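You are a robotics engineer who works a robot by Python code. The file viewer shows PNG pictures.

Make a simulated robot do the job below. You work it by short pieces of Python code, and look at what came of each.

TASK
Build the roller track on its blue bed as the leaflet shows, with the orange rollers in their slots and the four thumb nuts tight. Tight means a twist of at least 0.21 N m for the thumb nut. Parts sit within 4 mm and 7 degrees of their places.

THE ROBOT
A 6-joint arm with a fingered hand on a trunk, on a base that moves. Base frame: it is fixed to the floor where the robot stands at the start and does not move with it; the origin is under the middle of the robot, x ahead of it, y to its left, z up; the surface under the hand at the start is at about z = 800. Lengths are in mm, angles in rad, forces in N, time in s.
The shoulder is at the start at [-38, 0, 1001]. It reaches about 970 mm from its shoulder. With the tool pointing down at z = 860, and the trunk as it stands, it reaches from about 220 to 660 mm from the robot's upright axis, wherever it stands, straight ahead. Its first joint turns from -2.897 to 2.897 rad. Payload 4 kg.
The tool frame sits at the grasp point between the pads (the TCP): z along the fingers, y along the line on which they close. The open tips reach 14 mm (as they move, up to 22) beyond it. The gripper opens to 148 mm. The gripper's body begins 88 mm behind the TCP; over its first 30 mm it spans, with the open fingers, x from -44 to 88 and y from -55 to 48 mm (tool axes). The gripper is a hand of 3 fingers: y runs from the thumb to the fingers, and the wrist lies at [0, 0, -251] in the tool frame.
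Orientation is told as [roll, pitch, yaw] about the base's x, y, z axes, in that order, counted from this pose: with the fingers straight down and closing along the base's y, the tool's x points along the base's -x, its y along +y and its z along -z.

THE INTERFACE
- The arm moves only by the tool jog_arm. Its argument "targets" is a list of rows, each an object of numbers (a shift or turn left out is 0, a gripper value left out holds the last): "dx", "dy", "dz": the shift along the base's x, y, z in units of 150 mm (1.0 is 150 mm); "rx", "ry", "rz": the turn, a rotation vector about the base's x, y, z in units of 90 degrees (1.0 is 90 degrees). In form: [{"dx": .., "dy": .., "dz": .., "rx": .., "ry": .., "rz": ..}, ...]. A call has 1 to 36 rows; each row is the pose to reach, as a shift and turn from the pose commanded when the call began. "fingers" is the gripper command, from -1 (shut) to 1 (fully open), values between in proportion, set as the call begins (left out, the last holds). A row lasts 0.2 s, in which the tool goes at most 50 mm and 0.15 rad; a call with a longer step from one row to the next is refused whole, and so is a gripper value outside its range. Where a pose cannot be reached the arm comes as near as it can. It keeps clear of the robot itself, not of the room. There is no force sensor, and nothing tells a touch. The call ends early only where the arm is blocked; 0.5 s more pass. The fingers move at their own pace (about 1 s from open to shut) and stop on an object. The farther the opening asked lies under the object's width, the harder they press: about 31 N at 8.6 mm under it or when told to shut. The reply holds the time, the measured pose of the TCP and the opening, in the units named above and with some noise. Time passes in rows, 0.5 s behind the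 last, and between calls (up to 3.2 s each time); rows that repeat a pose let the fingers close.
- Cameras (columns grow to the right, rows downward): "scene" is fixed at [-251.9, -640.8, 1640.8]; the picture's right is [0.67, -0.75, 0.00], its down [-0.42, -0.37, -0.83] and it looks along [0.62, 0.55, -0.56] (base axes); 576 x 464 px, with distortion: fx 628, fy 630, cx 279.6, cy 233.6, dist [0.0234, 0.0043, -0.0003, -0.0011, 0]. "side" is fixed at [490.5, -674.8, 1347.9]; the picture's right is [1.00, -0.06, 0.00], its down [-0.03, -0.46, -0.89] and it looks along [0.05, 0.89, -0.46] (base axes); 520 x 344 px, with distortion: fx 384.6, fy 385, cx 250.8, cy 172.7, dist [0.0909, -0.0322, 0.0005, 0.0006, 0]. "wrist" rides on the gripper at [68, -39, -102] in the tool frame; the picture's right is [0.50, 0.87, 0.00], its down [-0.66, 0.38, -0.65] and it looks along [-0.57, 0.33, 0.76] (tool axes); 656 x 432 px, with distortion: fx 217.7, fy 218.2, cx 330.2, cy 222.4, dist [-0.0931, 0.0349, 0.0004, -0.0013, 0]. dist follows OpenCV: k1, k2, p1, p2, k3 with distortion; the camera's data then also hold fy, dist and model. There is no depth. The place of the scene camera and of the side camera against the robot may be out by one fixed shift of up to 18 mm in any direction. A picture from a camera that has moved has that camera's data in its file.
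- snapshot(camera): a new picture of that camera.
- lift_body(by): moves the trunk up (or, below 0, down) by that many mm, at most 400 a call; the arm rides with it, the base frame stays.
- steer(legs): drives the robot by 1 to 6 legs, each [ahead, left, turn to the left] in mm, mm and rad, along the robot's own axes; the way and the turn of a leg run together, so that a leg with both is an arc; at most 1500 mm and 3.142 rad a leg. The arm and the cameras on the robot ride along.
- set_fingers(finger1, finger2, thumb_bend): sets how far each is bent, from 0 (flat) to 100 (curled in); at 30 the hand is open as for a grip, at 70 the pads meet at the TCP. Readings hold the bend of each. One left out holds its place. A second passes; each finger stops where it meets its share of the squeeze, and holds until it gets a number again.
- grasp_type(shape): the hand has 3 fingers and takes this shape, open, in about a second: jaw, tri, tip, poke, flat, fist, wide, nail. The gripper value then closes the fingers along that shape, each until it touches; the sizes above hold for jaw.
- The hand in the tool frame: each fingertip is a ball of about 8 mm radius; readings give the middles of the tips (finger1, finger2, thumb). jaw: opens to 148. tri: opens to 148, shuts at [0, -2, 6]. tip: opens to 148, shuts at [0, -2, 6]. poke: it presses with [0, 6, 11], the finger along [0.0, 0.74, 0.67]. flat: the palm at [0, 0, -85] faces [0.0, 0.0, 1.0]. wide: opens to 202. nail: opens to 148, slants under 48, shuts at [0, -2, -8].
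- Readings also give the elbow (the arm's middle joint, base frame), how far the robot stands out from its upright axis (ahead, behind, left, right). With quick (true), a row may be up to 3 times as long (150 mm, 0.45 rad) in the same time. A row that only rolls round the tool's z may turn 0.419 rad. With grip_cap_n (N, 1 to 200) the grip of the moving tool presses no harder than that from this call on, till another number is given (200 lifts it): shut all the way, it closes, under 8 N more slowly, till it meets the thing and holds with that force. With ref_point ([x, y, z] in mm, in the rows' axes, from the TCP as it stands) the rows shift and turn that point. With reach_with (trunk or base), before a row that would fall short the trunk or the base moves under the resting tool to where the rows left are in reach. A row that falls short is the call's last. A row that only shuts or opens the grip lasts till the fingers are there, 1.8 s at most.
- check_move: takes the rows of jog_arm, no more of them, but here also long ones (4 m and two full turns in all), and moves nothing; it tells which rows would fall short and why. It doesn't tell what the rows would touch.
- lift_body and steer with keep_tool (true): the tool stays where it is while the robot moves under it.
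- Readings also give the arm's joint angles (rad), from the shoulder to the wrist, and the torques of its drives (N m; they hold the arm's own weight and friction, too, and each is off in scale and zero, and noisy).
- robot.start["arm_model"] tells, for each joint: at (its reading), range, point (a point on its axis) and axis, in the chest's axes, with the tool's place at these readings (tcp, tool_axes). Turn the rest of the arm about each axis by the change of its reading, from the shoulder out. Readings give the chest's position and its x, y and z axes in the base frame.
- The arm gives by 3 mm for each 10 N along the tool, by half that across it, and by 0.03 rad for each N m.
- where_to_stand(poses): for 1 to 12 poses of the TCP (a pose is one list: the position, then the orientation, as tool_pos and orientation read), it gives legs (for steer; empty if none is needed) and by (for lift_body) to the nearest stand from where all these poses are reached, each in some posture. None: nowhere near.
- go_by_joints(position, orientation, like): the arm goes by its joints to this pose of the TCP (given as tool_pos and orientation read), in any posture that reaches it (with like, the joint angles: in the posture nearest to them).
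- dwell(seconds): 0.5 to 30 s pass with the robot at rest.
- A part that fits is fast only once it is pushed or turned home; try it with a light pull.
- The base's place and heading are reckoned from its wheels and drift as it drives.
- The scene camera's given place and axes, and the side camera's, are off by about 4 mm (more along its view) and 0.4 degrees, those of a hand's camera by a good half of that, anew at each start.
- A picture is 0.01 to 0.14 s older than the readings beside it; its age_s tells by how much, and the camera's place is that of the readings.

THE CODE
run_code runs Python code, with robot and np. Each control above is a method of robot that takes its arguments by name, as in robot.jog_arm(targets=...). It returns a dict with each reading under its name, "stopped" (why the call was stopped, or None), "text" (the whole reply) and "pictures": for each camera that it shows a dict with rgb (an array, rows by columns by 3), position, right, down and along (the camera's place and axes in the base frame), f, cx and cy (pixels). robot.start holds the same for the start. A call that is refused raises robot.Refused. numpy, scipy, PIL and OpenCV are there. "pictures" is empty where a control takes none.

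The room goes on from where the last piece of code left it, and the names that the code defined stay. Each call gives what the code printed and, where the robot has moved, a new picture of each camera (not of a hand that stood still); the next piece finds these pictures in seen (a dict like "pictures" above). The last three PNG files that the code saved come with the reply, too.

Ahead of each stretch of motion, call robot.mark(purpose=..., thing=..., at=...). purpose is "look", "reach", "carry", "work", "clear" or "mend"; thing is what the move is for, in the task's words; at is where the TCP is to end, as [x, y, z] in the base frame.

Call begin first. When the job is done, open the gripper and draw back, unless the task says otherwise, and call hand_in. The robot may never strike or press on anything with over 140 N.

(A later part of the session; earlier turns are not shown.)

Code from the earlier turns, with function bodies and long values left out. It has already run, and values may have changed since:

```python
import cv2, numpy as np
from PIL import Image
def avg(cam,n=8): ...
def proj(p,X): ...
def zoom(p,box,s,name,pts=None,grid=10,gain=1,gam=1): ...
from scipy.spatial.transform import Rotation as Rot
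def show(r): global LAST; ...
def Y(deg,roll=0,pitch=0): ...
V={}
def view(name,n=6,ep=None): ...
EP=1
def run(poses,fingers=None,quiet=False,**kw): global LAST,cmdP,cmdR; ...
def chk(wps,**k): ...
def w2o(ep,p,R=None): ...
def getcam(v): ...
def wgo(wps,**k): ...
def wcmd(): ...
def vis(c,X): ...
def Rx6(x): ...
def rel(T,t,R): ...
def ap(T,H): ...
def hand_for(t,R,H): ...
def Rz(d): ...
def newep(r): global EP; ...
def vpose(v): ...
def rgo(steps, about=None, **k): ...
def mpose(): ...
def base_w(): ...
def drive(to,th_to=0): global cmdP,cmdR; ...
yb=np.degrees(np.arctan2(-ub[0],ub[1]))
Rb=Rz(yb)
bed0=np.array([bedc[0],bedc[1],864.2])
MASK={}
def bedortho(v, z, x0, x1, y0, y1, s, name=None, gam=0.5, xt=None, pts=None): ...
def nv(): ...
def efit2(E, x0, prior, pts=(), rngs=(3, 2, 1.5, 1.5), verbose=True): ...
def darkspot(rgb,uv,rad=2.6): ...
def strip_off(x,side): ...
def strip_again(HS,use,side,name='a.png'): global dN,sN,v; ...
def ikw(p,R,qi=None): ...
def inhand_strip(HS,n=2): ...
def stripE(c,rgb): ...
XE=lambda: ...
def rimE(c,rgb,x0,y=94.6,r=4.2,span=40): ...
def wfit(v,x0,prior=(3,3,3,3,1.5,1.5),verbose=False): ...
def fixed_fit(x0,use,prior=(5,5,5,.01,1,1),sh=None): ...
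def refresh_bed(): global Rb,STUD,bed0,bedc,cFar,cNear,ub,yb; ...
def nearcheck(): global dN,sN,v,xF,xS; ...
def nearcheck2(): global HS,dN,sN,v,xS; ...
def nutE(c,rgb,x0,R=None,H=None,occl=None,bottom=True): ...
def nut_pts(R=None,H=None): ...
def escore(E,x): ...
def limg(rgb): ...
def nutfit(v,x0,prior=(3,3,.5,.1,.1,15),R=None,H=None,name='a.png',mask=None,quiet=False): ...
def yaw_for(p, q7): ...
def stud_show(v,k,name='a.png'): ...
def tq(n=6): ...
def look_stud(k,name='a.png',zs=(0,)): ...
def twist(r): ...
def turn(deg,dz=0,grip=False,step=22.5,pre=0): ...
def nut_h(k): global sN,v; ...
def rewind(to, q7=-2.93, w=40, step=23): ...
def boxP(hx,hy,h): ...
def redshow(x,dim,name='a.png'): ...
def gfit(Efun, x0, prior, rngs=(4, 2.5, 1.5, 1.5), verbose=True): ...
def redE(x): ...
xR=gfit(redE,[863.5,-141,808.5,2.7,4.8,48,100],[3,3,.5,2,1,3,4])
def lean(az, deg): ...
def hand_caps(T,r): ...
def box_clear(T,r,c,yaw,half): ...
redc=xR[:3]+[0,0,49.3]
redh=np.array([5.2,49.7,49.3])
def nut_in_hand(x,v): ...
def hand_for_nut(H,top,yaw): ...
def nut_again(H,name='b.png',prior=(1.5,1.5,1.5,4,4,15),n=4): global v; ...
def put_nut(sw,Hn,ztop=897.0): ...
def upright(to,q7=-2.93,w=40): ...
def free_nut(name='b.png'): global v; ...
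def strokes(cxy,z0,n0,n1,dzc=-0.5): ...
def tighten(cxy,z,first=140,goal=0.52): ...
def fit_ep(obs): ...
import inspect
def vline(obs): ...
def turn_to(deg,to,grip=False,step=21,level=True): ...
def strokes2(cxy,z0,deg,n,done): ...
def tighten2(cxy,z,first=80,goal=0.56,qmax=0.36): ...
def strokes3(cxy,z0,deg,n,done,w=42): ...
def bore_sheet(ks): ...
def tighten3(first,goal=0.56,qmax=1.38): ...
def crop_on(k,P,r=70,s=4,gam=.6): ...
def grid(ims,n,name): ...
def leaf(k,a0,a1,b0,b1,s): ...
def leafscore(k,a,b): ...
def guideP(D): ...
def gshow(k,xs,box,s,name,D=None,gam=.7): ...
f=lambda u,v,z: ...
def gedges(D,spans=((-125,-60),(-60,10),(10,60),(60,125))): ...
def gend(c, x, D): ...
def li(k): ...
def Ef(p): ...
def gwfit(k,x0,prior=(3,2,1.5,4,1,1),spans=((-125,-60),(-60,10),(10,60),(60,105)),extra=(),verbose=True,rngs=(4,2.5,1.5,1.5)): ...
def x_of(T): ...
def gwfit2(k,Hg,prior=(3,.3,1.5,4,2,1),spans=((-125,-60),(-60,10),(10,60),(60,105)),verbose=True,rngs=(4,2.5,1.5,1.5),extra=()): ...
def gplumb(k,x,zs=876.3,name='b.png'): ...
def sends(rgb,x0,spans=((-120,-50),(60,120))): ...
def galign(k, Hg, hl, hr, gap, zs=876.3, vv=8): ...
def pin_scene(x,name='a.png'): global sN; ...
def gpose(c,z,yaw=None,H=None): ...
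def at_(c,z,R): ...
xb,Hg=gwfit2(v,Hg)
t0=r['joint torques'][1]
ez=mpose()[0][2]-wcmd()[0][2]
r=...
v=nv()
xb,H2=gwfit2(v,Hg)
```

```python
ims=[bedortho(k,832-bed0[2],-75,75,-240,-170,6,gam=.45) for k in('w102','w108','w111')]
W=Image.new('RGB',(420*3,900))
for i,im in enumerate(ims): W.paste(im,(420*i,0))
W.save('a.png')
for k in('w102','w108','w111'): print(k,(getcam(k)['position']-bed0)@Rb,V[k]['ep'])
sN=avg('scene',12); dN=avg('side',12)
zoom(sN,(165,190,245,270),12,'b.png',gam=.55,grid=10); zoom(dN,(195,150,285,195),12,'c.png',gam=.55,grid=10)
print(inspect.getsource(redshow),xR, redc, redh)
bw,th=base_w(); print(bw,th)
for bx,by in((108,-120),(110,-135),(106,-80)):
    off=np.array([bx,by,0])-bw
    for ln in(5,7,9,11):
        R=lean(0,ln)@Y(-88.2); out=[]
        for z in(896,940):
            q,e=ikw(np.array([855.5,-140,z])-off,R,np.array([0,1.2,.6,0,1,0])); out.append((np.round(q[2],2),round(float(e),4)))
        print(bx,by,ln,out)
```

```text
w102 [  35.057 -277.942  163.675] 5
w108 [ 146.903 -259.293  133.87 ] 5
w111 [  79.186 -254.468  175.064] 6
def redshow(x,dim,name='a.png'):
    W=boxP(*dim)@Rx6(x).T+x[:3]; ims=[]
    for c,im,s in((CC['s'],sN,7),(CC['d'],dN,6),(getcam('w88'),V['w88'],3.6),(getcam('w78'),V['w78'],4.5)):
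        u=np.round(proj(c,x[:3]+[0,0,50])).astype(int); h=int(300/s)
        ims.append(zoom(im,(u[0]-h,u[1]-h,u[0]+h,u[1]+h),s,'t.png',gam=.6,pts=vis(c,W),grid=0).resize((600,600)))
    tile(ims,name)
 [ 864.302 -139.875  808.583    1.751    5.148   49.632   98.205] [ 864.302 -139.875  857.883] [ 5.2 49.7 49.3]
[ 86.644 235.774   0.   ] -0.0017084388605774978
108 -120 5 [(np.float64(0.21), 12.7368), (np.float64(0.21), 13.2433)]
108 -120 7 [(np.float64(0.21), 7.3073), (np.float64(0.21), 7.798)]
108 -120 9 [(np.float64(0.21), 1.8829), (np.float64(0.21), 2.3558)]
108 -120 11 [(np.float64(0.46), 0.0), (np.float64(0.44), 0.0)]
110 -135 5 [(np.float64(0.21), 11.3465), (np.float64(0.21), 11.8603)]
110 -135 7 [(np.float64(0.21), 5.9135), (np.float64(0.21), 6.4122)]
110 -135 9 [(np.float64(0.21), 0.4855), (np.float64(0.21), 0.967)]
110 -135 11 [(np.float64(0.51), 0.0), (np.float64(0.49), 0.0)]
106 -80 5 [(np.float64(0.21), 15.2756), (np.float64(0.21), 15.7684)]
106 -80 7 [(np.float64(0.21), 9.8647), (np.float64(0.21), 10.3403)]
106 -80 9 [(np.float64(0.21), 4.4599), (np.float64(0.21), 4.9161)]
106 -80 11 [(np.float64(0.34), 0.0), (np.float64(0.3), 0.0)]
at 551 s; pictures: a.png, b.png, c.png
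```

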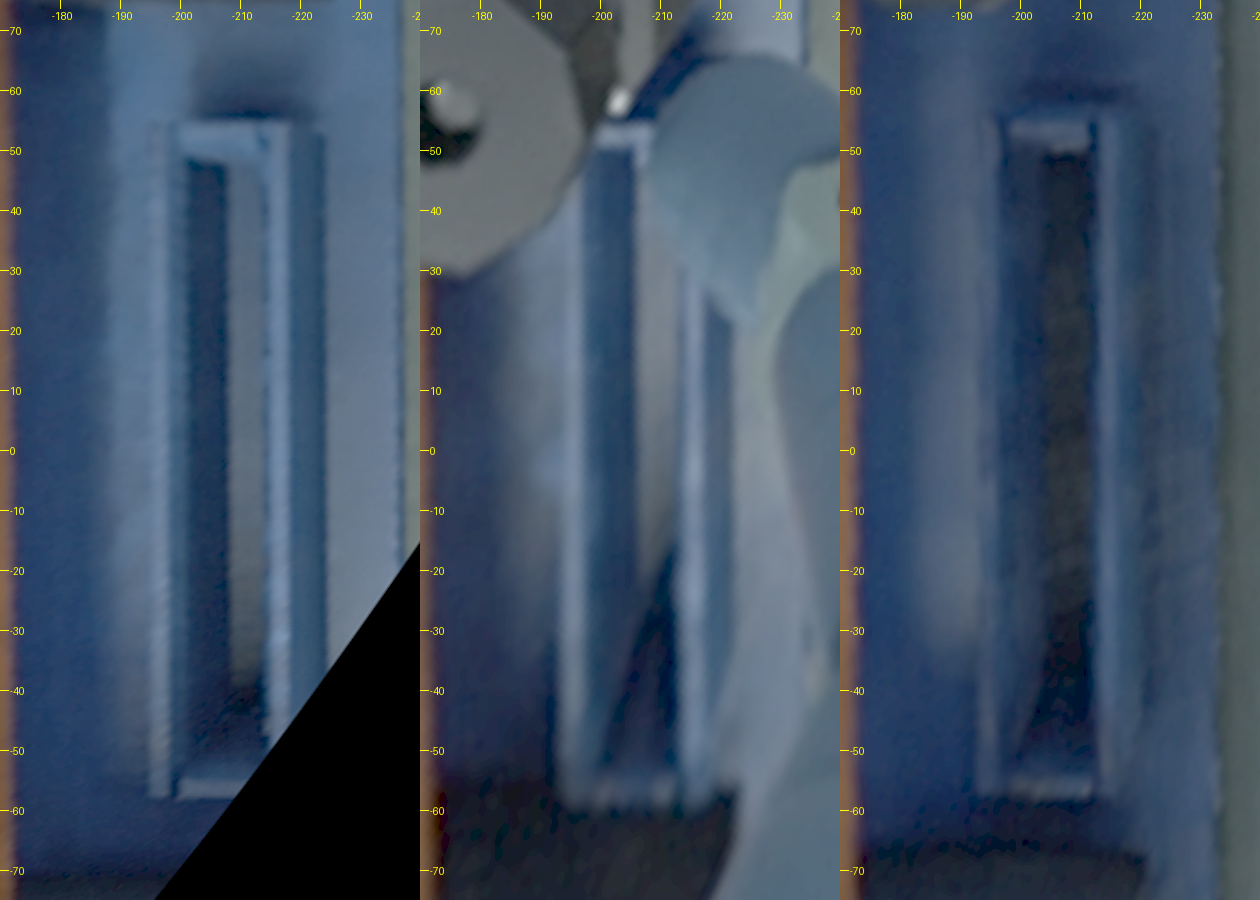

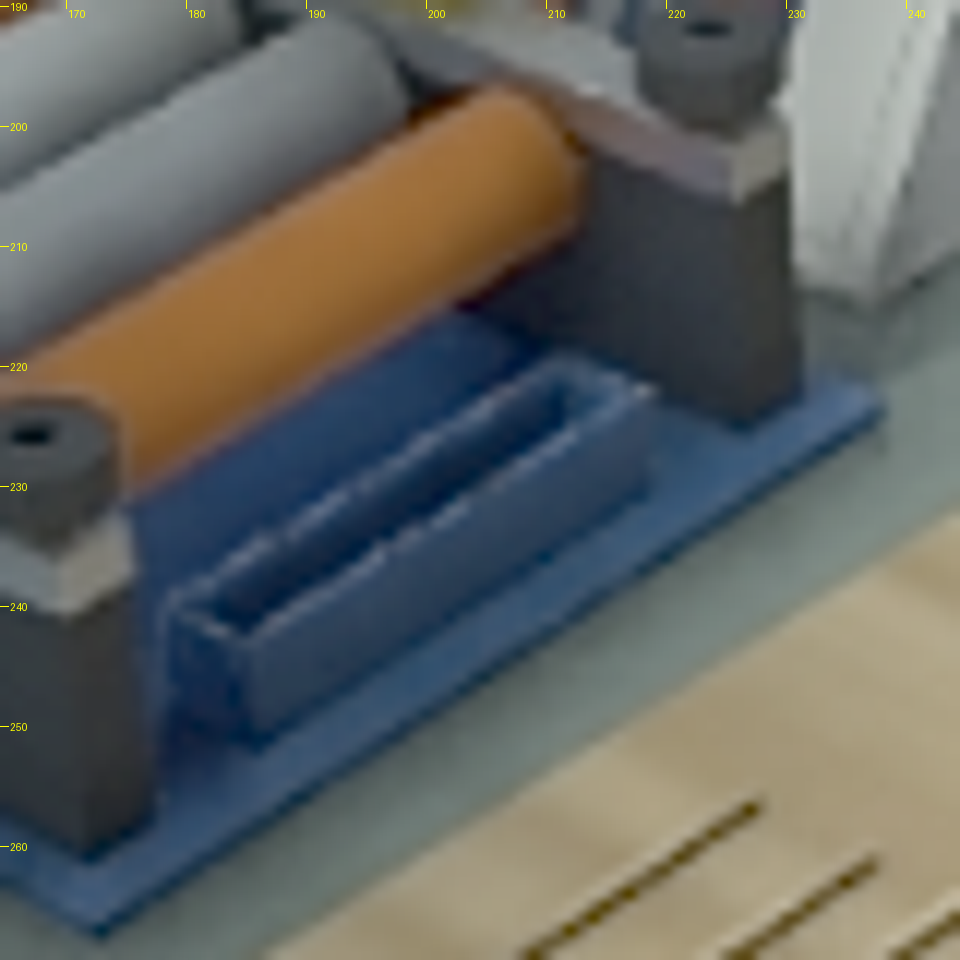

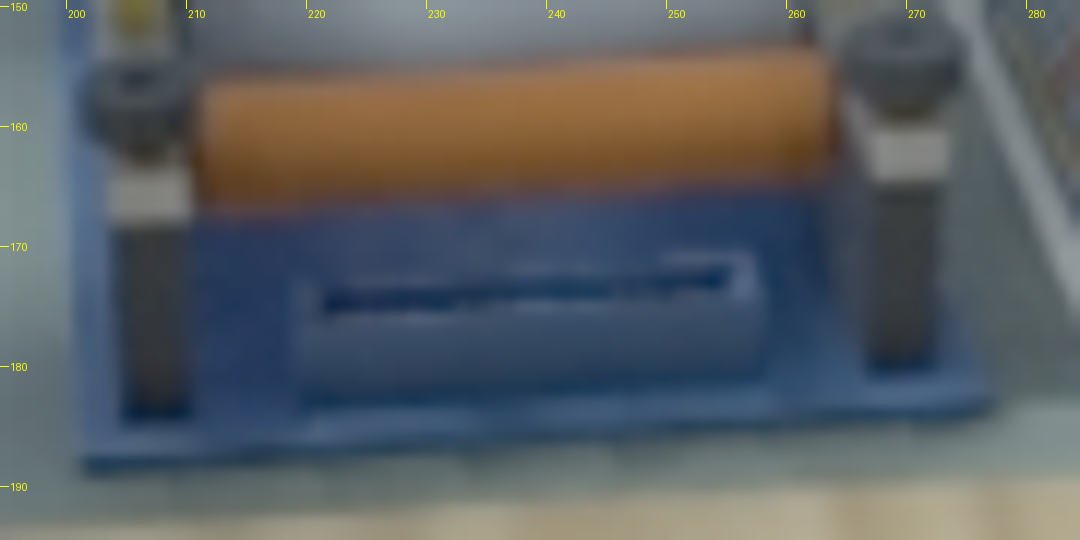

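```python
p,R=wcmd(); ux=Rb@[1,0,0]
robot.mark(purpose='clear',thing='second yellow guide',at=[float(x) for x in w2o(EP,p+5*ux+[0,0,65])])
r=run([w2o(EP,p+ux*a+[0,0,z],R) for a,z in((2,2.5),(4,4),(5,4))],84,quiet=True)
Rs=lean(0,11.5)@Y(-88.2)
robot.mark(purpose='reach',thing='red stop',at=[float(x) for x in w2o(EP,np.array([858,-140,896.]))])
r=wgo([(p+5*ux+[0,0,62],R),(np.array([520,380,985.]),Rs)],blend=25)
v=nv(); view(v,6)
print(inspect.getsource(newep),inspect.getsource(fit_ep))
r=drive([108,-125]); LAST=r; print(EP,base_w(),mpose()[0])
v=nv(); view(v,6)
```

```text
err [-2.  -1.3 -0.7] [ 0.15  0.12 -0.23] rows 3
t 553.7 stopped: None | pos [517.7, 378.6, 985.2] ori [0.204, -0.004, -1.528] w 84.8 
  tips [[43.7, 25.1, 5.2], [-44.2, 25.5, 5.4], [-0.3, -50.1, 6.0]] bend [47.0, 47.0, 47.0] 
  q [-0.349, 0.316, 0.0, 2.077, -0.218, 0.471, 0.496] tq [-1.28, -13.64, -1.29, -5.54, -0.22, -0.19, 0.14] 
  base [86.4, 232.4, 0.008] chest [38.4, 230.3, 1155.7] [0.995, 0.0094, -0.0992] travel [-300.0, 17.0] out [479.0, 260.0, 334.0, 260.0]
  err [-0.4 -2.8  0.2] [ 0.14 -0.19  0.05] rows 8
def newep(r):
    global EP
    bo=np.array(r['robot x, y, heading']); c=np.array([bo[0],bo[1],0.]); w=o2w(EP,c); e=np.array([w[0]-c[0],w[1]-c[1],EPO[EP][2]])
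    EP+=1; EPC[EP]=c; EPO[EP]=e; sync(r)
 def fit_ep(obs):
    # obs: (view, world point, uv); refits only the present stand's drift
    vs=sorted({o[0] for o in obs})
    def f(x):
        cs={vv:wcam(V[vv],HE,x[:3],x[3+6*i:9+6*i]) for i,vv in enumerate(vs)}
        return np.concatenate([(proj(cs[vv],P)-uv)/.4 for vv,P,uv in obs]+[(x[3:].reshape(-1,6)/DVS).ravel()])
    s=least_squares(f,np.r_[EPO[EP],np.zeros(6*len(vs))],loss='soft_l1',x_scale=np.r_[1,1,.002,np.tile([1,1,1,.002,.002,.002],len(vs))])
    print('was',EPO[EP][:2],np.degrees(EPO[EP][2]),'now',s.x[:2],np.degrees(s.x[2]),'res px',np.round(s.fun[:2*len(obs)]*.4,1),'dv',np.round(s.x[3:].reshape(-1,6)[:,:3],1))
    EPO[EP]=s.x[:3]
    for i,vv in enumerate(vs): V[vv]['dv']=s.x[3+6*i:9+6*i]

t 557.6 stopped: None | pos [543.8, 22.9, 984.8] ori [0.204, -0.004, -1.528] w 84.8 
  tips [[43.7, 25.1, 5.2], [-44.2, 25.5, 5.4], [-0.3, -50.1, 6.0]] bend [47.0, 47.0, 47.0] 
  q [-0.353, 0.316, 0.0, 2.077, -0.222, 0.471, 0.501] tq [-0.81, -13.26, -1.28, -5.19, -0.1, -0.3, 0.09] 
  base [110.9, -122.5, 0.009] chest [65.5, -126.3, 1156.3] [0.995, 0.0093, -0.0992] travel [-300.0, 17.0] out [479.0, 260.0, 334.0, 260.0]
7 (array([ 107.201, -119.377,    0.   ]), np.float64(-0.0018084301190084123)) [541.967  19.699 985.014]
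at 558 s; pictures: scene, wrist, side
```

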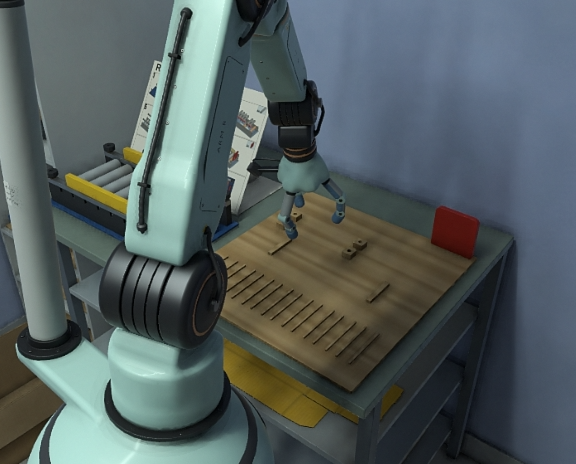

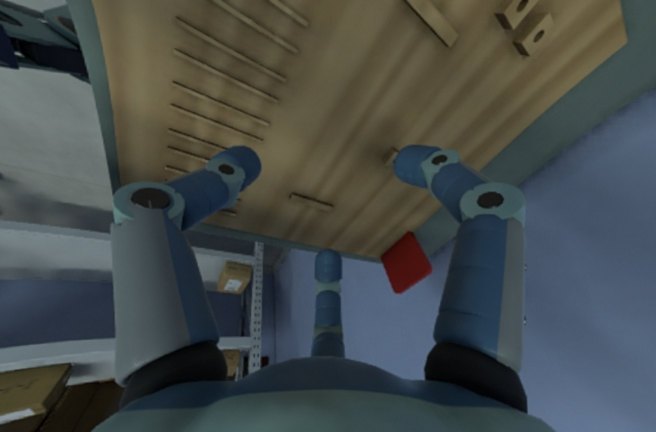

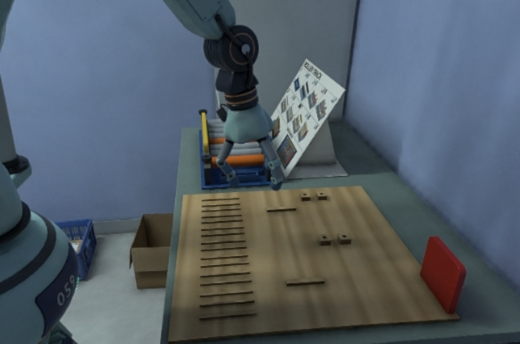

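```python
c=getcam(v); h1=np.array([681.2,207.6,822]); h2=h1+Rz(2.4)@[45,0,0]
RD=np.array([5.15,49.6,98.3,11]); xS=np.array([864.3,-139.9,906.9,0,0,1.75])
def stopP(D=None):
    hx,hy,h,r=RD if D is None else D; P=[]
    for sx in(-1,1):
        P+=[[sx*hx,y,0] for y in np.linspace(-hy+r,hy-r,7)]+[[sx*hx,y,-h] for y in np.linspace(-hy,hy,9)]
        for sy in(-1,1): P+=[[sx*hx,sy*(hy-r+r*np.sin(a)),-r+r*np.cos(a)] for a in np.radians([30,60,90])]+[[sx*hx,sy*hy,-z] for z in np.linspace(r,h,7)[1:-1]]
    return np.array(P,float)
def sshow(k,x,name,s=None,size=800,gam=.6,extra=None):
    c=getcam(k); P=stopP()@Rx6(x).T+x[:3]
    if extra is not None: P=np.vstack([P,extra])
    u=vis(c,P); im={'s':sN,'d':dN}[k] if k in('s','d') else V[k]; H,Wd=im['rgb'].shape[:2]
    lo=np.maximum(u.min(0)-12,0).astype(int); hi=np.minimum(u.max(0)+12,[Wd,H]).astype(int); s=size/max(hi-lo)
    return zoom(im,(lo[0],lo[1],hi[0],hi[1]),s,name,pts=u,gam=gam,grid=20)
zoom(V[v],(480,0,570,70),9,'a.png',pts=proj(c,np.array([h1,h2])),gam=.7,grid=10); sshow(v,xS,'b.png')
```

```text
at 558 s; pictures: a.png, b.png
```

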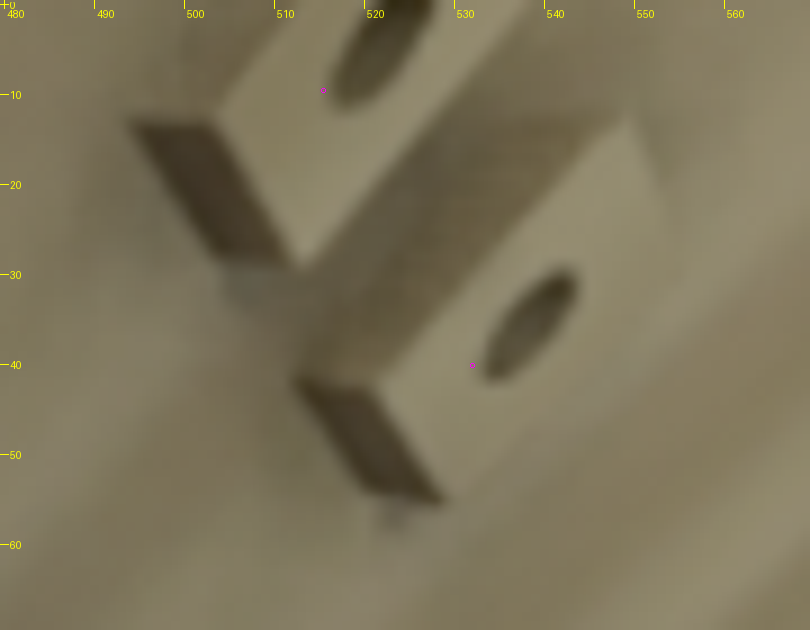

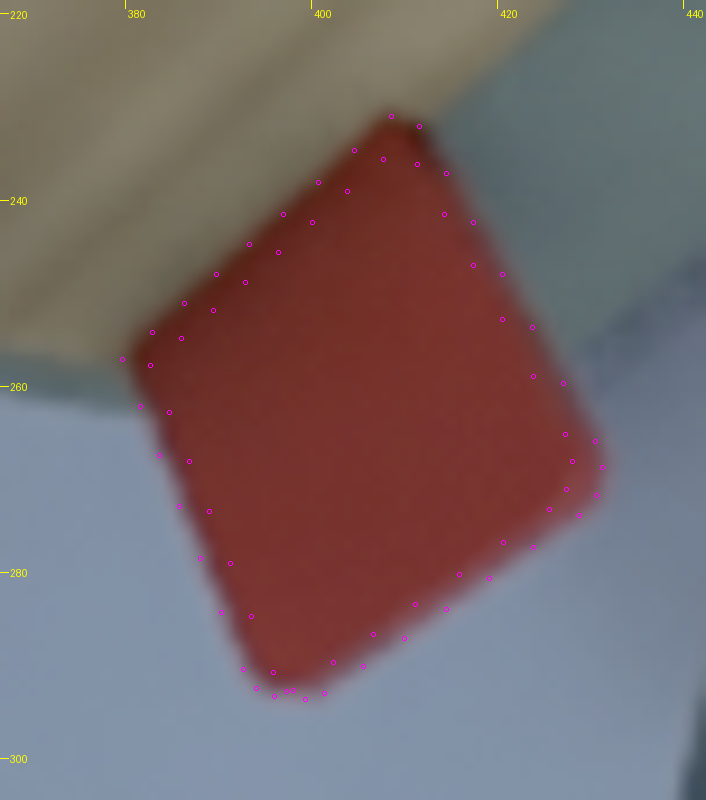

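```python
Pn=lambda y,z:Rx6(xS)@np.array([-5.15,y,z])+xS[:3]
fit_ep([(v,h2,np.array([480+531/9-.5,325/9-.5])),(v,Pn(49.6,-98.3),proj(c,Pn(49.6,-98.3))+[0,-.8]),(v,Pn(-49.6,-98.3),proj(c,Pn(-49.6,-98.3))+[.3,-.9]),(v,Pn(0,0),proj(c,Pn(0,0))+[.3,-.2])])
print(base_w())
HS0=np.array([0.5,7.0,-11.0])
Rs=lean(1.75,11.5)@Y(1.75-90); pg=xS[:3]-Rs@HS0; ph=pg+[-3,0,42]
wps=[(ph+[-45,8,30],Rs),(ph,Rs)]
print(chk([w2o(EP,a,b) for a,b in wps+[(pg,Rs)]]),ikw(pg,Rs,np.array([0,1.2,.6,0,1,0])))
```

```text
was [-3.699  3.123] -0.6364508015452324 now [ -0.628 -10.506] 0.16602545781615832 res px [-0.   0.   0.5 -0.1 -0.5  0.1  0.  -0.4] dv [[-0.   0.  -0.4]]
(array([ 110.272, -133.006,    0.   ]), np.float64(0.012197422775935824))
every row is in reach (array([ 0.02 ,  1.237,  0.526,  0.011,  1.078, -0.042]), np.float64(1.199270957387674e-13))
at 558 s; pictures: scene, wrist, side
```

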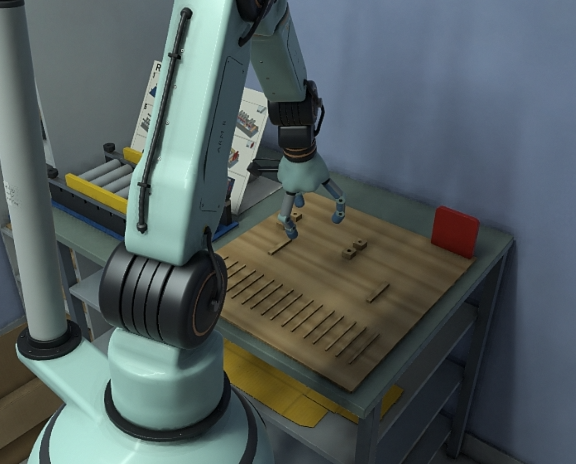

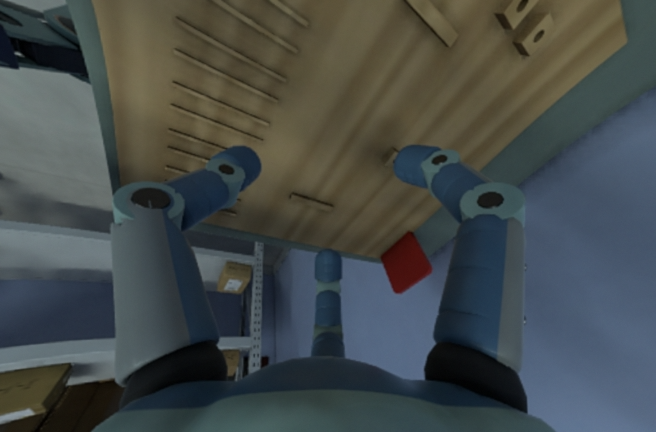

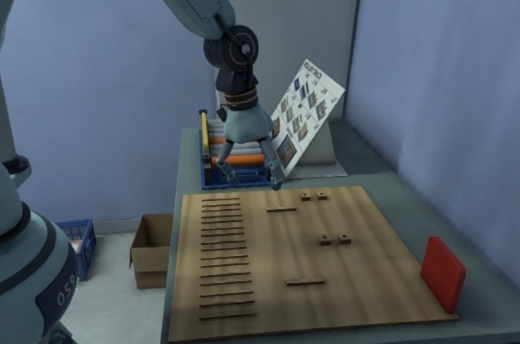

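```python
robot.mark(purpose='reach',thing='red stop',at=[float(x) for x in w2o(EP,pg)])
r=wgo(wps,blend=25)
def sedges(c,x,D=None):
    hx,hy,h,r=RD if D is None else D; cl=Rx6(x).T@(c['position']-x[:3]); sx=np.sign(cl[0]); E=[]
    for a,b in((-hy+r,-10),(10,hy-r)): E+=[([-hx,a,0],[-hx,b,0]),([hx,a,0],[hx,b,0])]
    for a,b in((-hy+2,0),(0,hy-2)): E+=[([sx*hx,a,-h],[sx*hx,b,-h])]
    for sy in(-1,1):
        for a,b in((r+1,50),(50,h-2)):
            E+=[([sx*hx,sy*hy,-a],[sx*hx,sy*hy,-b])]
            if cl[1]*sy>hy+3: E+=[([-sx*hx,sy*hy,-a],[-sx*hx,sy*hy,-b])]
    return E
def redimg(k):
    im={'s':sN,'d':dN}[k]['rgb'] if k in('s','d') else V[k]['rgb']; return limg(im)
def sfit(ks,x0,prior=(4,4,2,2,1,2),rngs=(6,4,2.5,1.5,1.5),verbose=True):
    x=np.array(x0,float); E=[]
    for k in ks:
        c=getcam(k); L=redimg(k); E+=[(c,L,a,b) for a,b in sedges(c,x)]
    return efit2(E,x,prior,rngs=rngs,verbose=verbose)
v=nv(); view(v,8); x1=sfit([v],xS,prior=(4,4,1.5,.5,.5,2)); sshow(v,x1,'a.png',size=900); Tm=vpose(v); print(Tm[0],wcmd()[0])
```

```text
t 560.4 stopped: None | pos [857.3, -130.9, 935.0] ori [0.203, -0.002, -1.541] w 84.7 
  tips [[43.7, 25.1, 5.2], [-44.2, 25.5, 5.4], [-0.3, -50.1, 6.0]] bend [47.0, 47.0, 47.0] 
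  q [0.017, 1.161, 0.0, 0.567, 0.009, 1.114, -0.04] tq [-0.19, -23.63, -1.36, -7.22, -0.19, -0.26, 0.14] 
  base [110.9, -122.7, 0.009] chest [65.3, -126.2, 1156.3] [0.995, 0.0093, -0.0991] travel [-300.0, 17.0] out [790.0, 260.0, 334.0, 260.0]
  err [ 0.   1.3 -1.7] [-0.11 -0.13  0.12] rows 11
pose [ 864.56 -139.    908.6    -0.01   -0.03    2.31] sd [0.19 0.12 0.4  0.07 0.13 0.1 ]
 edges [(10, 0.2), (10, -0.9), (15, 0.1), (2, -1.3), (14, 0.0), (17, 0.0), (9, -0.1), (8, 0.1), (7, -0.2), (8, 0.3), (6, -0.2), (6, 0.0)]
[ 857.149 -138.993  935.587] [ 856.651 -140.542  936.725]
at 560 s; pictures: scene, wrist, side, a.png
```

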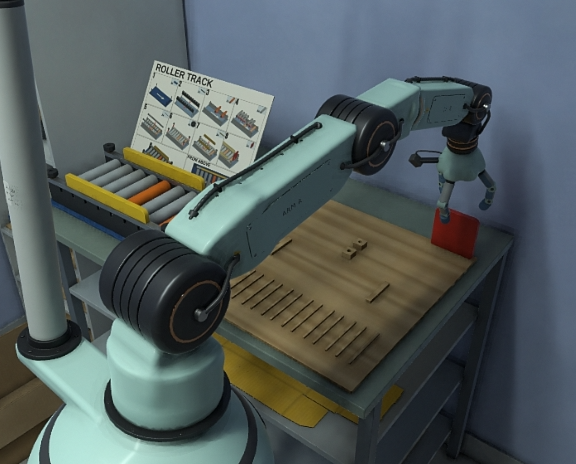

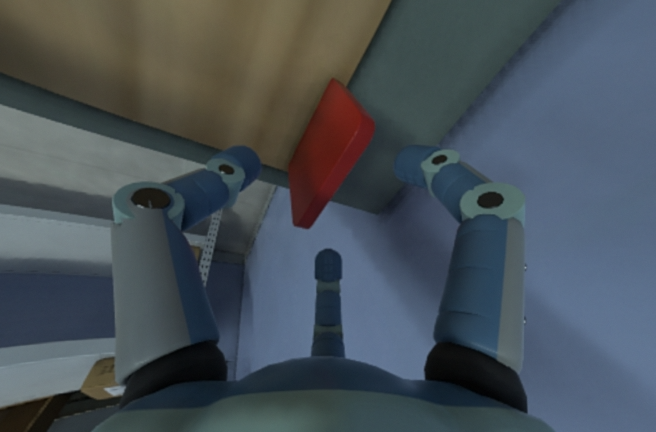

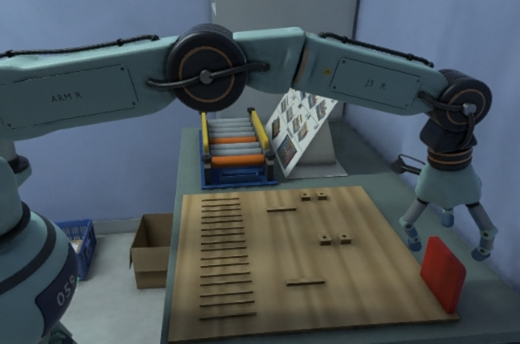

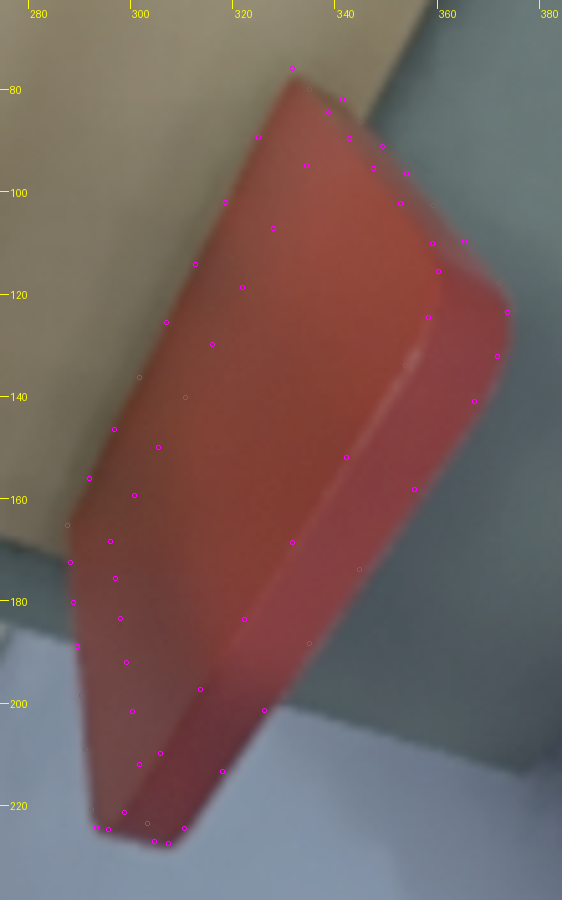

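```python
vS1=v; Rs=lean(2.2,11.5)@Y(2.2-90); pg=x1[:3]-Rs@HS0+[0,-0.7,0.5]; print(pg)
r=wgo([(pg+[0,0,22],Rs),(pg,Rs)],v=16,blend=5)
v=nv(); view(v,8); vS2=v; x2=sfit([v],x1,prior=(4,4,1.5,.5,.5,2)); sshow(v,x2,'a.png',size=900); Tm=vpose(v); print(Tm[0],wcmd()[0],'in hand',Tm[1].T@(x2[:3]-Tm[0]))
```

```text
[ 859.921 -140.375  896.929]
t 561.6 stopped: None | pos [860.2, -131.1, 897.6] ori [0.201, -0.001, -1.538] w 84.7 
  tips [[43.7, 25.1, 5.2], [-44.2, 25.5, 5.4], [-0.3, -50.1, 6.0]] bend [47.0, 47.0, 47.0] 
  q [0.017, 1.241, 0.0, 0.51, 0.01, 1.089, -0.045] tq [-0.21, -24.55, -1.3, -6.77, -0.11, -0.35, 0.14] 
  base [110.9, -122.6, 0.009] chest [65.5, -126.2, 1156.3] [0.995, 0.0093, -0.0993] travel [-300.0, 17.0] out [794.0, 260.0, 334.0, 260.0]
  err [-0.3  0.9  0.7] [-0.06 -0.02 -0.15] rows 5
pose [ 864.11 -138.37  906.96    0.      0.03    2.51] sd [0.15 0.08 0.24 0.07 0.09 0.08]
 edges [(11, 0.6), (9, -0.6), (18, 0.2), (10, -1.1), (15, 0.5), (20, -0.1), (12, -0.2), (11, -0.0), (11, -0.0), (12, 0.2), (8, 0.2), (9, -0.1)]
[ 861.048 -138.3    895.244] [ 859.921 -140.375  896.929] in hand [ -0.192   5.332 -10.869]
at 562 s; pictures: scene, wrist, side, a.png
```

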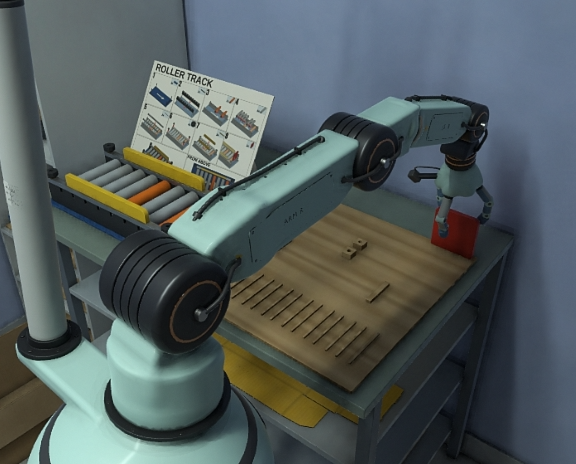

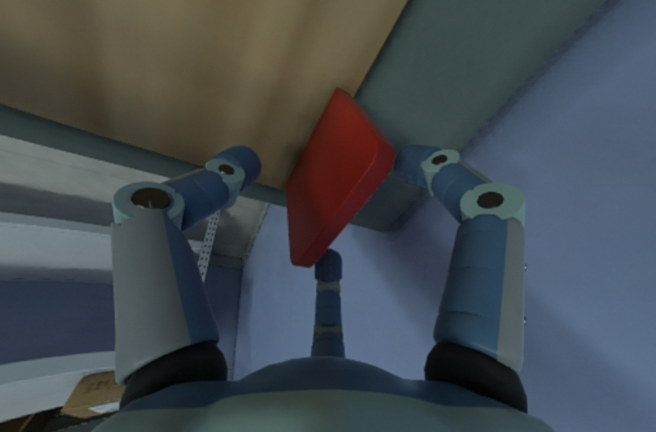

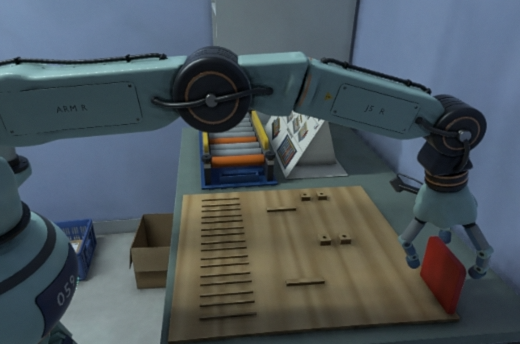

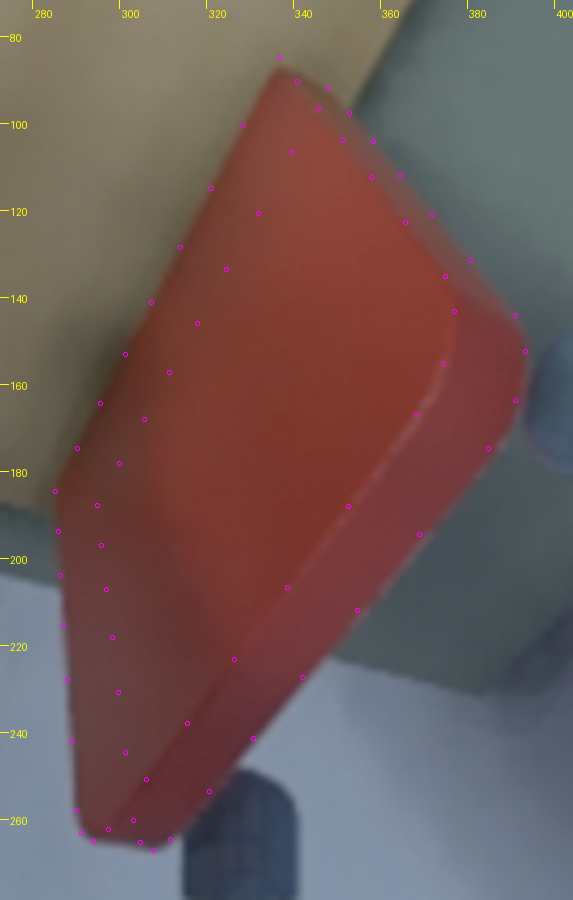

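```python
def Ef(p):
    D=[p[7],p[8],p[9],15]; E=[]
    for k,o in((vS1,p[4:7]),(vS2,np.zeros(3))):
        c=getcam(k); x=np.r_[p[:3]+o,0,0,p[3]]; R=Rx6(x)
        for a,b in sedges(c,np.r_[x2],D): E.append((c,li(k),R@np.array(a,float)+x[:3],R@np.array(b,float)+x[:3]))
    return E
pf=gfit(Ef,np.r_[x2[:3],2.4,0,0,0,5.4,49.6,98.3],[2,2,1,1,1,1,1,1,.5,2],rngs=(2.5,1.5,1.5))
RD=np.array([pf[7],pf[8],pf[9],15]); x2=np.r_[pf[:3],0,0,pf[3]]
r=robot.set_fingers(finger1=62,finger2=62,thumb_bend=75); show(r); LAST=r
v=nv(); view(v,8); sshow(v,x2,'a.png',size=900)
```

```text
[ 865.08 -138.5   905.97    2.01    0.4    -0.55    1.85    5.7    49.34   99.11] sd [0.43 0.44 0.56 0.06 0.12 0.09 0.34 0.05 0.33 0.69]
[(9, 0.0), (8, 0.1), (12, 0.2), (12, -0.3), (14, -0.2), (17, 0.0), (8, 0.0), (8, 0.3), (6, -0.2), (6, 0.4), (6, -0.3), (7, 0.2), (9, -0.0), (7, 0.1), (15, 0.0), (14, 0.0), (15, 0.1), (19, 0.0), (10, -0.2), (11, -0.1), (10, -0.2), (10, 0.3), (8, 0.1), (9, -0.0)]
t 562.9 stopped: None | pos [860.1, -131.2, 897.2] ori [0.201, -0.001, -1.538] w 15.6 
  tips [[21.0, 17.5, 7.0], [-20.8, 18.3, 6.4], [-0.2, -4.9, 4.6]] bend [59.0, 59.0, 71.0] 
  q [0.017, 1.241, 0.0, 0.511, 0.01, 1.089, -0.045] tq [-0.24, -24.64, -1.24, -7.43, -0.11, -0.37, 0.14] 
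  base [110.9, -122.7, 0.009] chest [65.5, -126.2, 1156.3] [0.995, 0.0093, -0.0993] travel [-300.0, 17.0] out [788.0, 260.0, 334.0, 260.0]
at 563 s; pictures: scene, wrist, side, a.png
```

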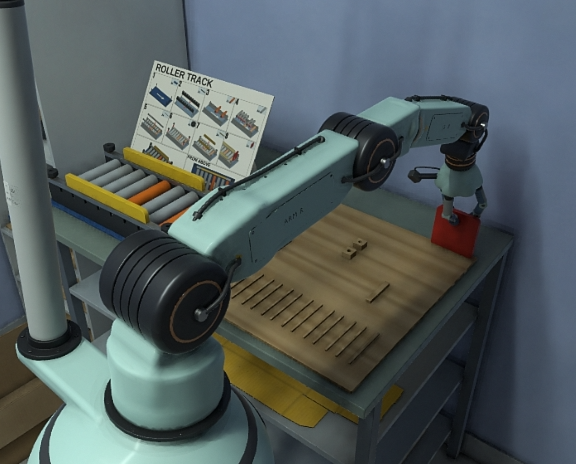

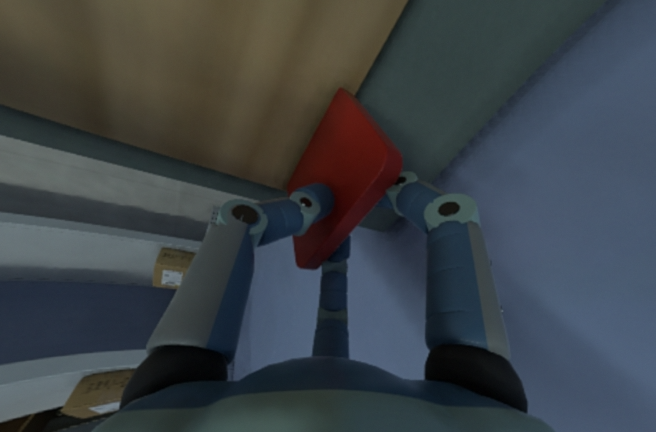

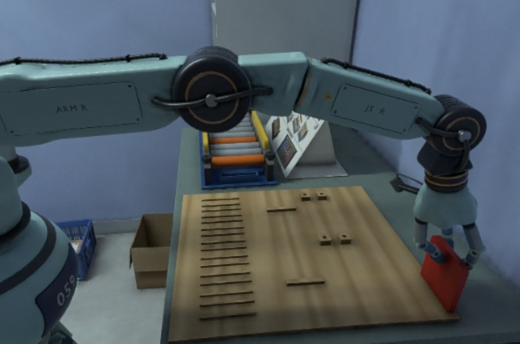

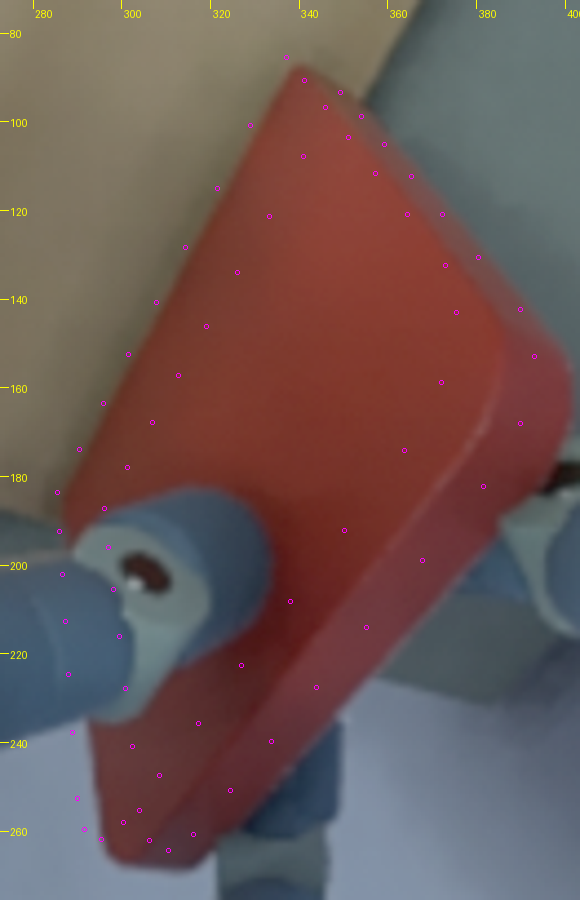

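```python
def thumb_mask():
    m=np.zeros((432,656),np.uint8); cv2.fillPoly(m,[np.array([(200,190),(286,190),(300,180),(325,180),(336,195),(336,215),(315,228),(303,239),(200,250)])],1)
    cv2.fillPoly(m,[np.array([(378,200),(392,178),(402,168),(420,168),(420,220),(395,220)])],1); return m
TM=thumb_mask()
def sfit2(k,H,prior=(4,3,2,4,3,2),rngs=(6,4,2.5,1.5,1.5),verbose=True):
    Tm=vpose(k); x0=x_of(ap(Tm,H)); c=getcam(k); L=li(k); MASK[id(L)]=TM
    # fit in the plate's own upright frame so the angles stay small
    Q=Rz(x0[5]); c2=dict(c); c2['position']=Q.T@(c['position']-x0[:3])
    for n in('right','down','along'): c2[n]=Q.T@c[n]
    xl=x_of((np.zeros(3),Q.T@Rx6(x0))); xl=efit2([(c2,L,a,b) for a,b in sedges(c2,xl)],xl,prior,rngs=rngs,verbose=verbose); MASK.pop(id(L))
    x=x_of((x0[:3]+Q@xl[:3],Q@Rx6(xl))); H=rel(Tm,x[:3],Rx6(x))
    if verbose: print('  top',np.round(x,2),'in hand',np.round(H[0],1),'axis',np.round(np.degrees(H[1][:2,2]),2))
    return x,H
Hs=rel(vpose(v),x2[:3]+[3.5,0,0],Rx6(x2+[0,0,0,1.5,0,0])); xs,Hs=sfit2(v,Hs)
sk=bed0+Rb@[0,-205.3,0]; print(sk)
def spose(c,ztop,yaw): return hand_for(np.r_[c[:2],ztop],Rz(yaw),Hs)
p,R=wcmd()
wps=[(p+[-4,0,30],R),spose([830,-120],962,8),spose([570,110],970,75),spose(sk-Rb@[0,70,0],965,yb+90),spose(sk,958,yb+90)]
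print(chk([w2o(EP,a,b) for a,b in wps]))
robot.mark(purpose='carry',thing='red stop to the blue socket',at=[float(x) for x in w2o(EP,spose(sk,907,yb+90)[0])])
r=wgo(wps,v=36,blend=25)
v=nv(); view(v,8); xs,Hs=sfit2(v,Hs,prior=(4,3,2,6,3,2),rngs=(9,6,4,2.5,1.5,1.5))
def sockP(z=832): return np.array([bed0+Rb@[a,-205.3+b,z-bed0[2]] for a in np.linspace(-56.5,56.5,13) for b in(-11.5,11.5)])
sshow(v,xs,'a.png',size=1000,extra=sockP())
```

```text
pose [ 0.97  0.06  1.35  2.03  0.62 -0.07] sd [0.2  0.1  0.26 0.08 0.09 0.09]
 edges [(7, 0.1), (8, -1.3), (14, -0.1), (10, 0.2), (15, -0.1), (20, 0.0), (4, 0.1), (2, 0.4), (11, -0.3), (11, 0.4), (10, 0.1), (10, -0.1)]
  top [ 869.54 -138.41  907.32    2.03    0.62    1.94] in hand [ -0.4  10.9 -10.4] axis [-0.65 13.4 ]
[509.372 313.3   864.2  ]
every row is in reach
t 567.3 stopped: None | pos [510.6, 317.8, 944.9] ori [0.236, -0.012, 0.077] w 14.8 
  tips [[20.5, 12.4, 6.4], [-21.4, 13.9, 5.6], [0.5, -7.6, 4.6]] bend [61.0, 61.0, 68.0] 
  q [-0.74, 0.695, 0.0, 1.548, 0.178, 0.675, -1.037] tq [-1.33, -19.86, -1.33, -6.03, 0.13, -0.32, 0.12] 
  base [110.9, -122.7, 0.009] chest [65.4, -126.0, 1156.3] [0.995, 0.0093, -0.0993] travel [-300.0, 17.0] out [467.0, 260.0, 474.0, 260.0]
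  err [-1.   3.3 -0.4] [-0.   -0.04  0.06] rows 20
pose [-1.49 -1.2   2.32 -0.02 -0.08  0.04] sd [0.44 0.15 0.48 0.16 0.12 0.11]
 edges [(3, 0.8), (9, 0.2), (11, -0.2), (10, 0.1), (15, -0.1), (20, 0.0), (2, 2.4), (1, 0.8), (11, -0.1), (11, 0.0), (9, 0.5), (10, -0.2)]
  top [509.31 314.81 960.59  -0.02  -0.08  94.43] in hand [ -1.7  10.  -13. ] axis [-0.66 13.36]
at 567 s; pictures: scene, wrist, side, a.png
```

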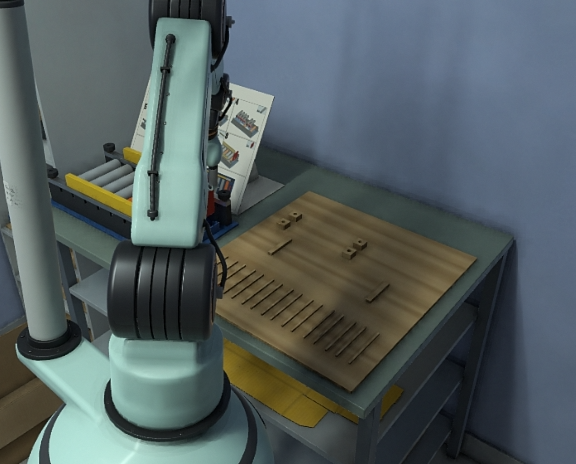

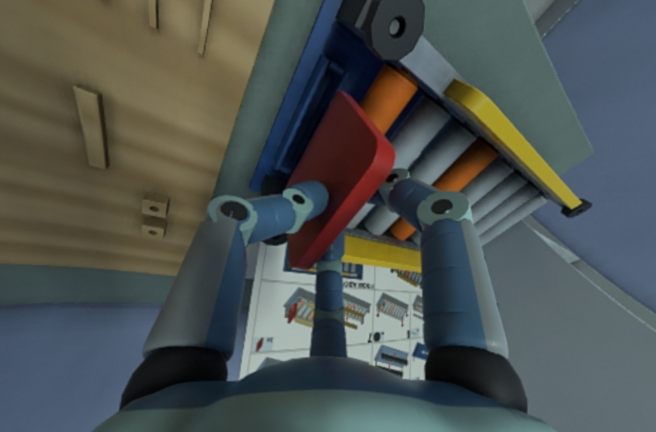

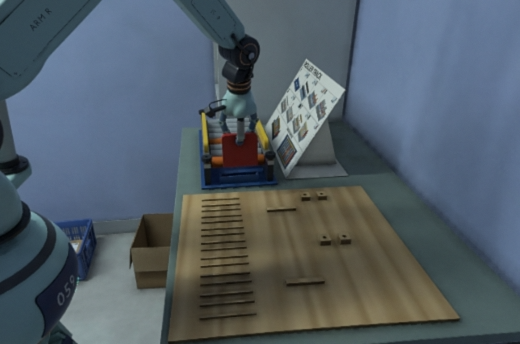

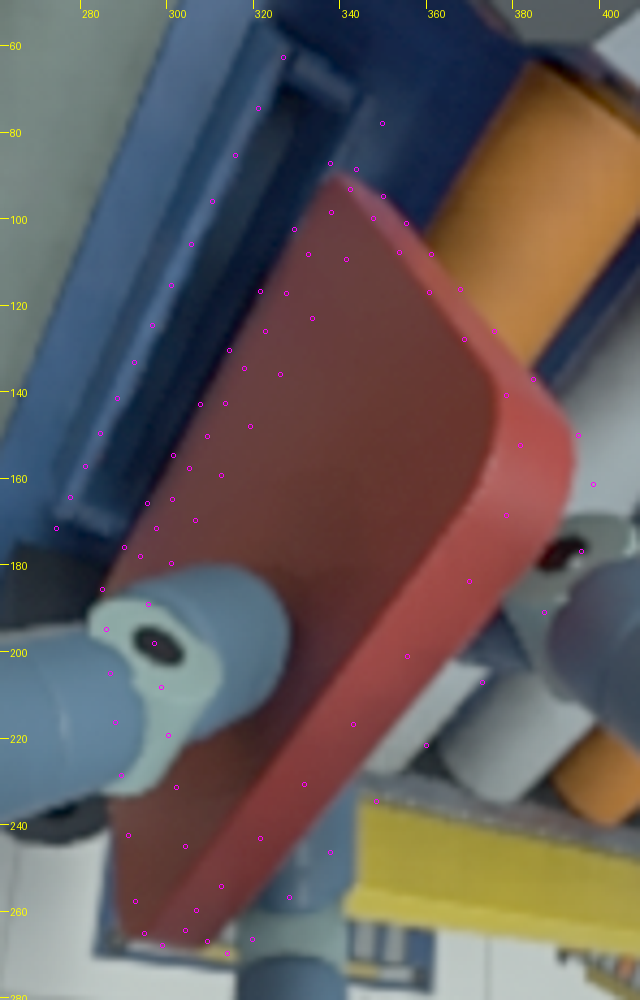

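```python
H1=(np.array([-0.4,6.0,-10.6]),Rot.from_rotvec([np.radians(-0),0,0]).as_matrix()@Hs[1])
best=[]
for a in(-3,0,3):
    H1=(np.array([-0.4,6.0,-10.6]),Rot.from_rotvec([np.radians(a),0,0]).as_matrix()@Hs[1]); x_,H_=sfit2(v,H1,prior=(3,2,1.5,4,2,2),rngs=(4,3,2,1.5,1.5)); best.append((x_,H_))
xs,Hs=best[1]; sshow(v,xs,'a.png',size=1000)
def sock_show(k,x,name='b.png'):
    P=np.array([Rx6(x)@[a*RD[0],b,-RD[2]]+x[:3] for a in(-1,1) for b in np.linspace(-RD[1],RD[1],11)]); B=(P-bed0)@Rb; print('bottom centre in bed axes',np.round(B.mean(0),1),'z',np.round(P[:,2].mean(),1),'ends',np.round(B[[0,10]],1))
    bedortho(k,832-bed0[2],-70,70,-235,-175,7,name,gam=.45,pts=B[:,:2])
sock_show(v,xs); dN=avg('side',12); sshow('d',xs,'c.png',size=900,extra=sockP())
```

```text
pose [-0.96  0.46  1.46 -2.93 -1.48 -0.3 ] sd [0.21 0.11 0.29 0.07 0.11 0.1 ]
 edges [(10, -0.4), (9, 0.7), (14, 0.0), (14, 0.5), (15, 0.0), (19, -0.0), (4, 0.2), (1, 0.6), (9, 0.0), (10, 0.2), (8, 0.1), (9, -0.6)]
  top [507.99 310.39 958.75  -2.93  -1.48  94.17] in hand [  0.    5.4 -12.3] axis [ 0.76 10.51]
pose [-0.83  0.42  1.29 -2.89 -1.46 -0.23] sd [0.23 0.11 0.31 0.08 0.11 0.1 ]
 edges [(10, -0.4), (10, 0.7), (14, 0.0), (14, 0.5), (15, 0.1), (19, -0.0), (3, 0.2), (1, 0.8), (9, 0.0), (10, 0.2), (8, 0.1), (9, -0.6)]
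  top [508.02 310.53 958.58  -2.89  -1.46  94.2 ] in hand [  0.    5.5 -12.1] axis [ 0.74 10.56]
pose [-2.21  1.21  2.76  1.14 -0.47  0.41] sd [0.26 0.1  0.33 0.1  0.11 0.09]
 edges [(10, -0.4), (9, 0.2), (13, 0.1), (13, 0.0), (14, 0.0), (20, -0.1), (3, 0.7), (3, 0.3), (11, -0.1), (11, 0.5), (8, -0.2), (9, -0.2)]
  top [507.33 309.1  960.05   1.14  -0.47  94.81] in hand [  0.8   4.5 -13.8] axis [-0.26 14.48]
bottom centre in bed axes [   1.  -203.    -4.6] z 859.6 ends [[  50.3 -208.8   -3.6]
 [ -48.4 -208.5   -6.1]]
at 567 s; pictures: a.png, b.png, c.png
```

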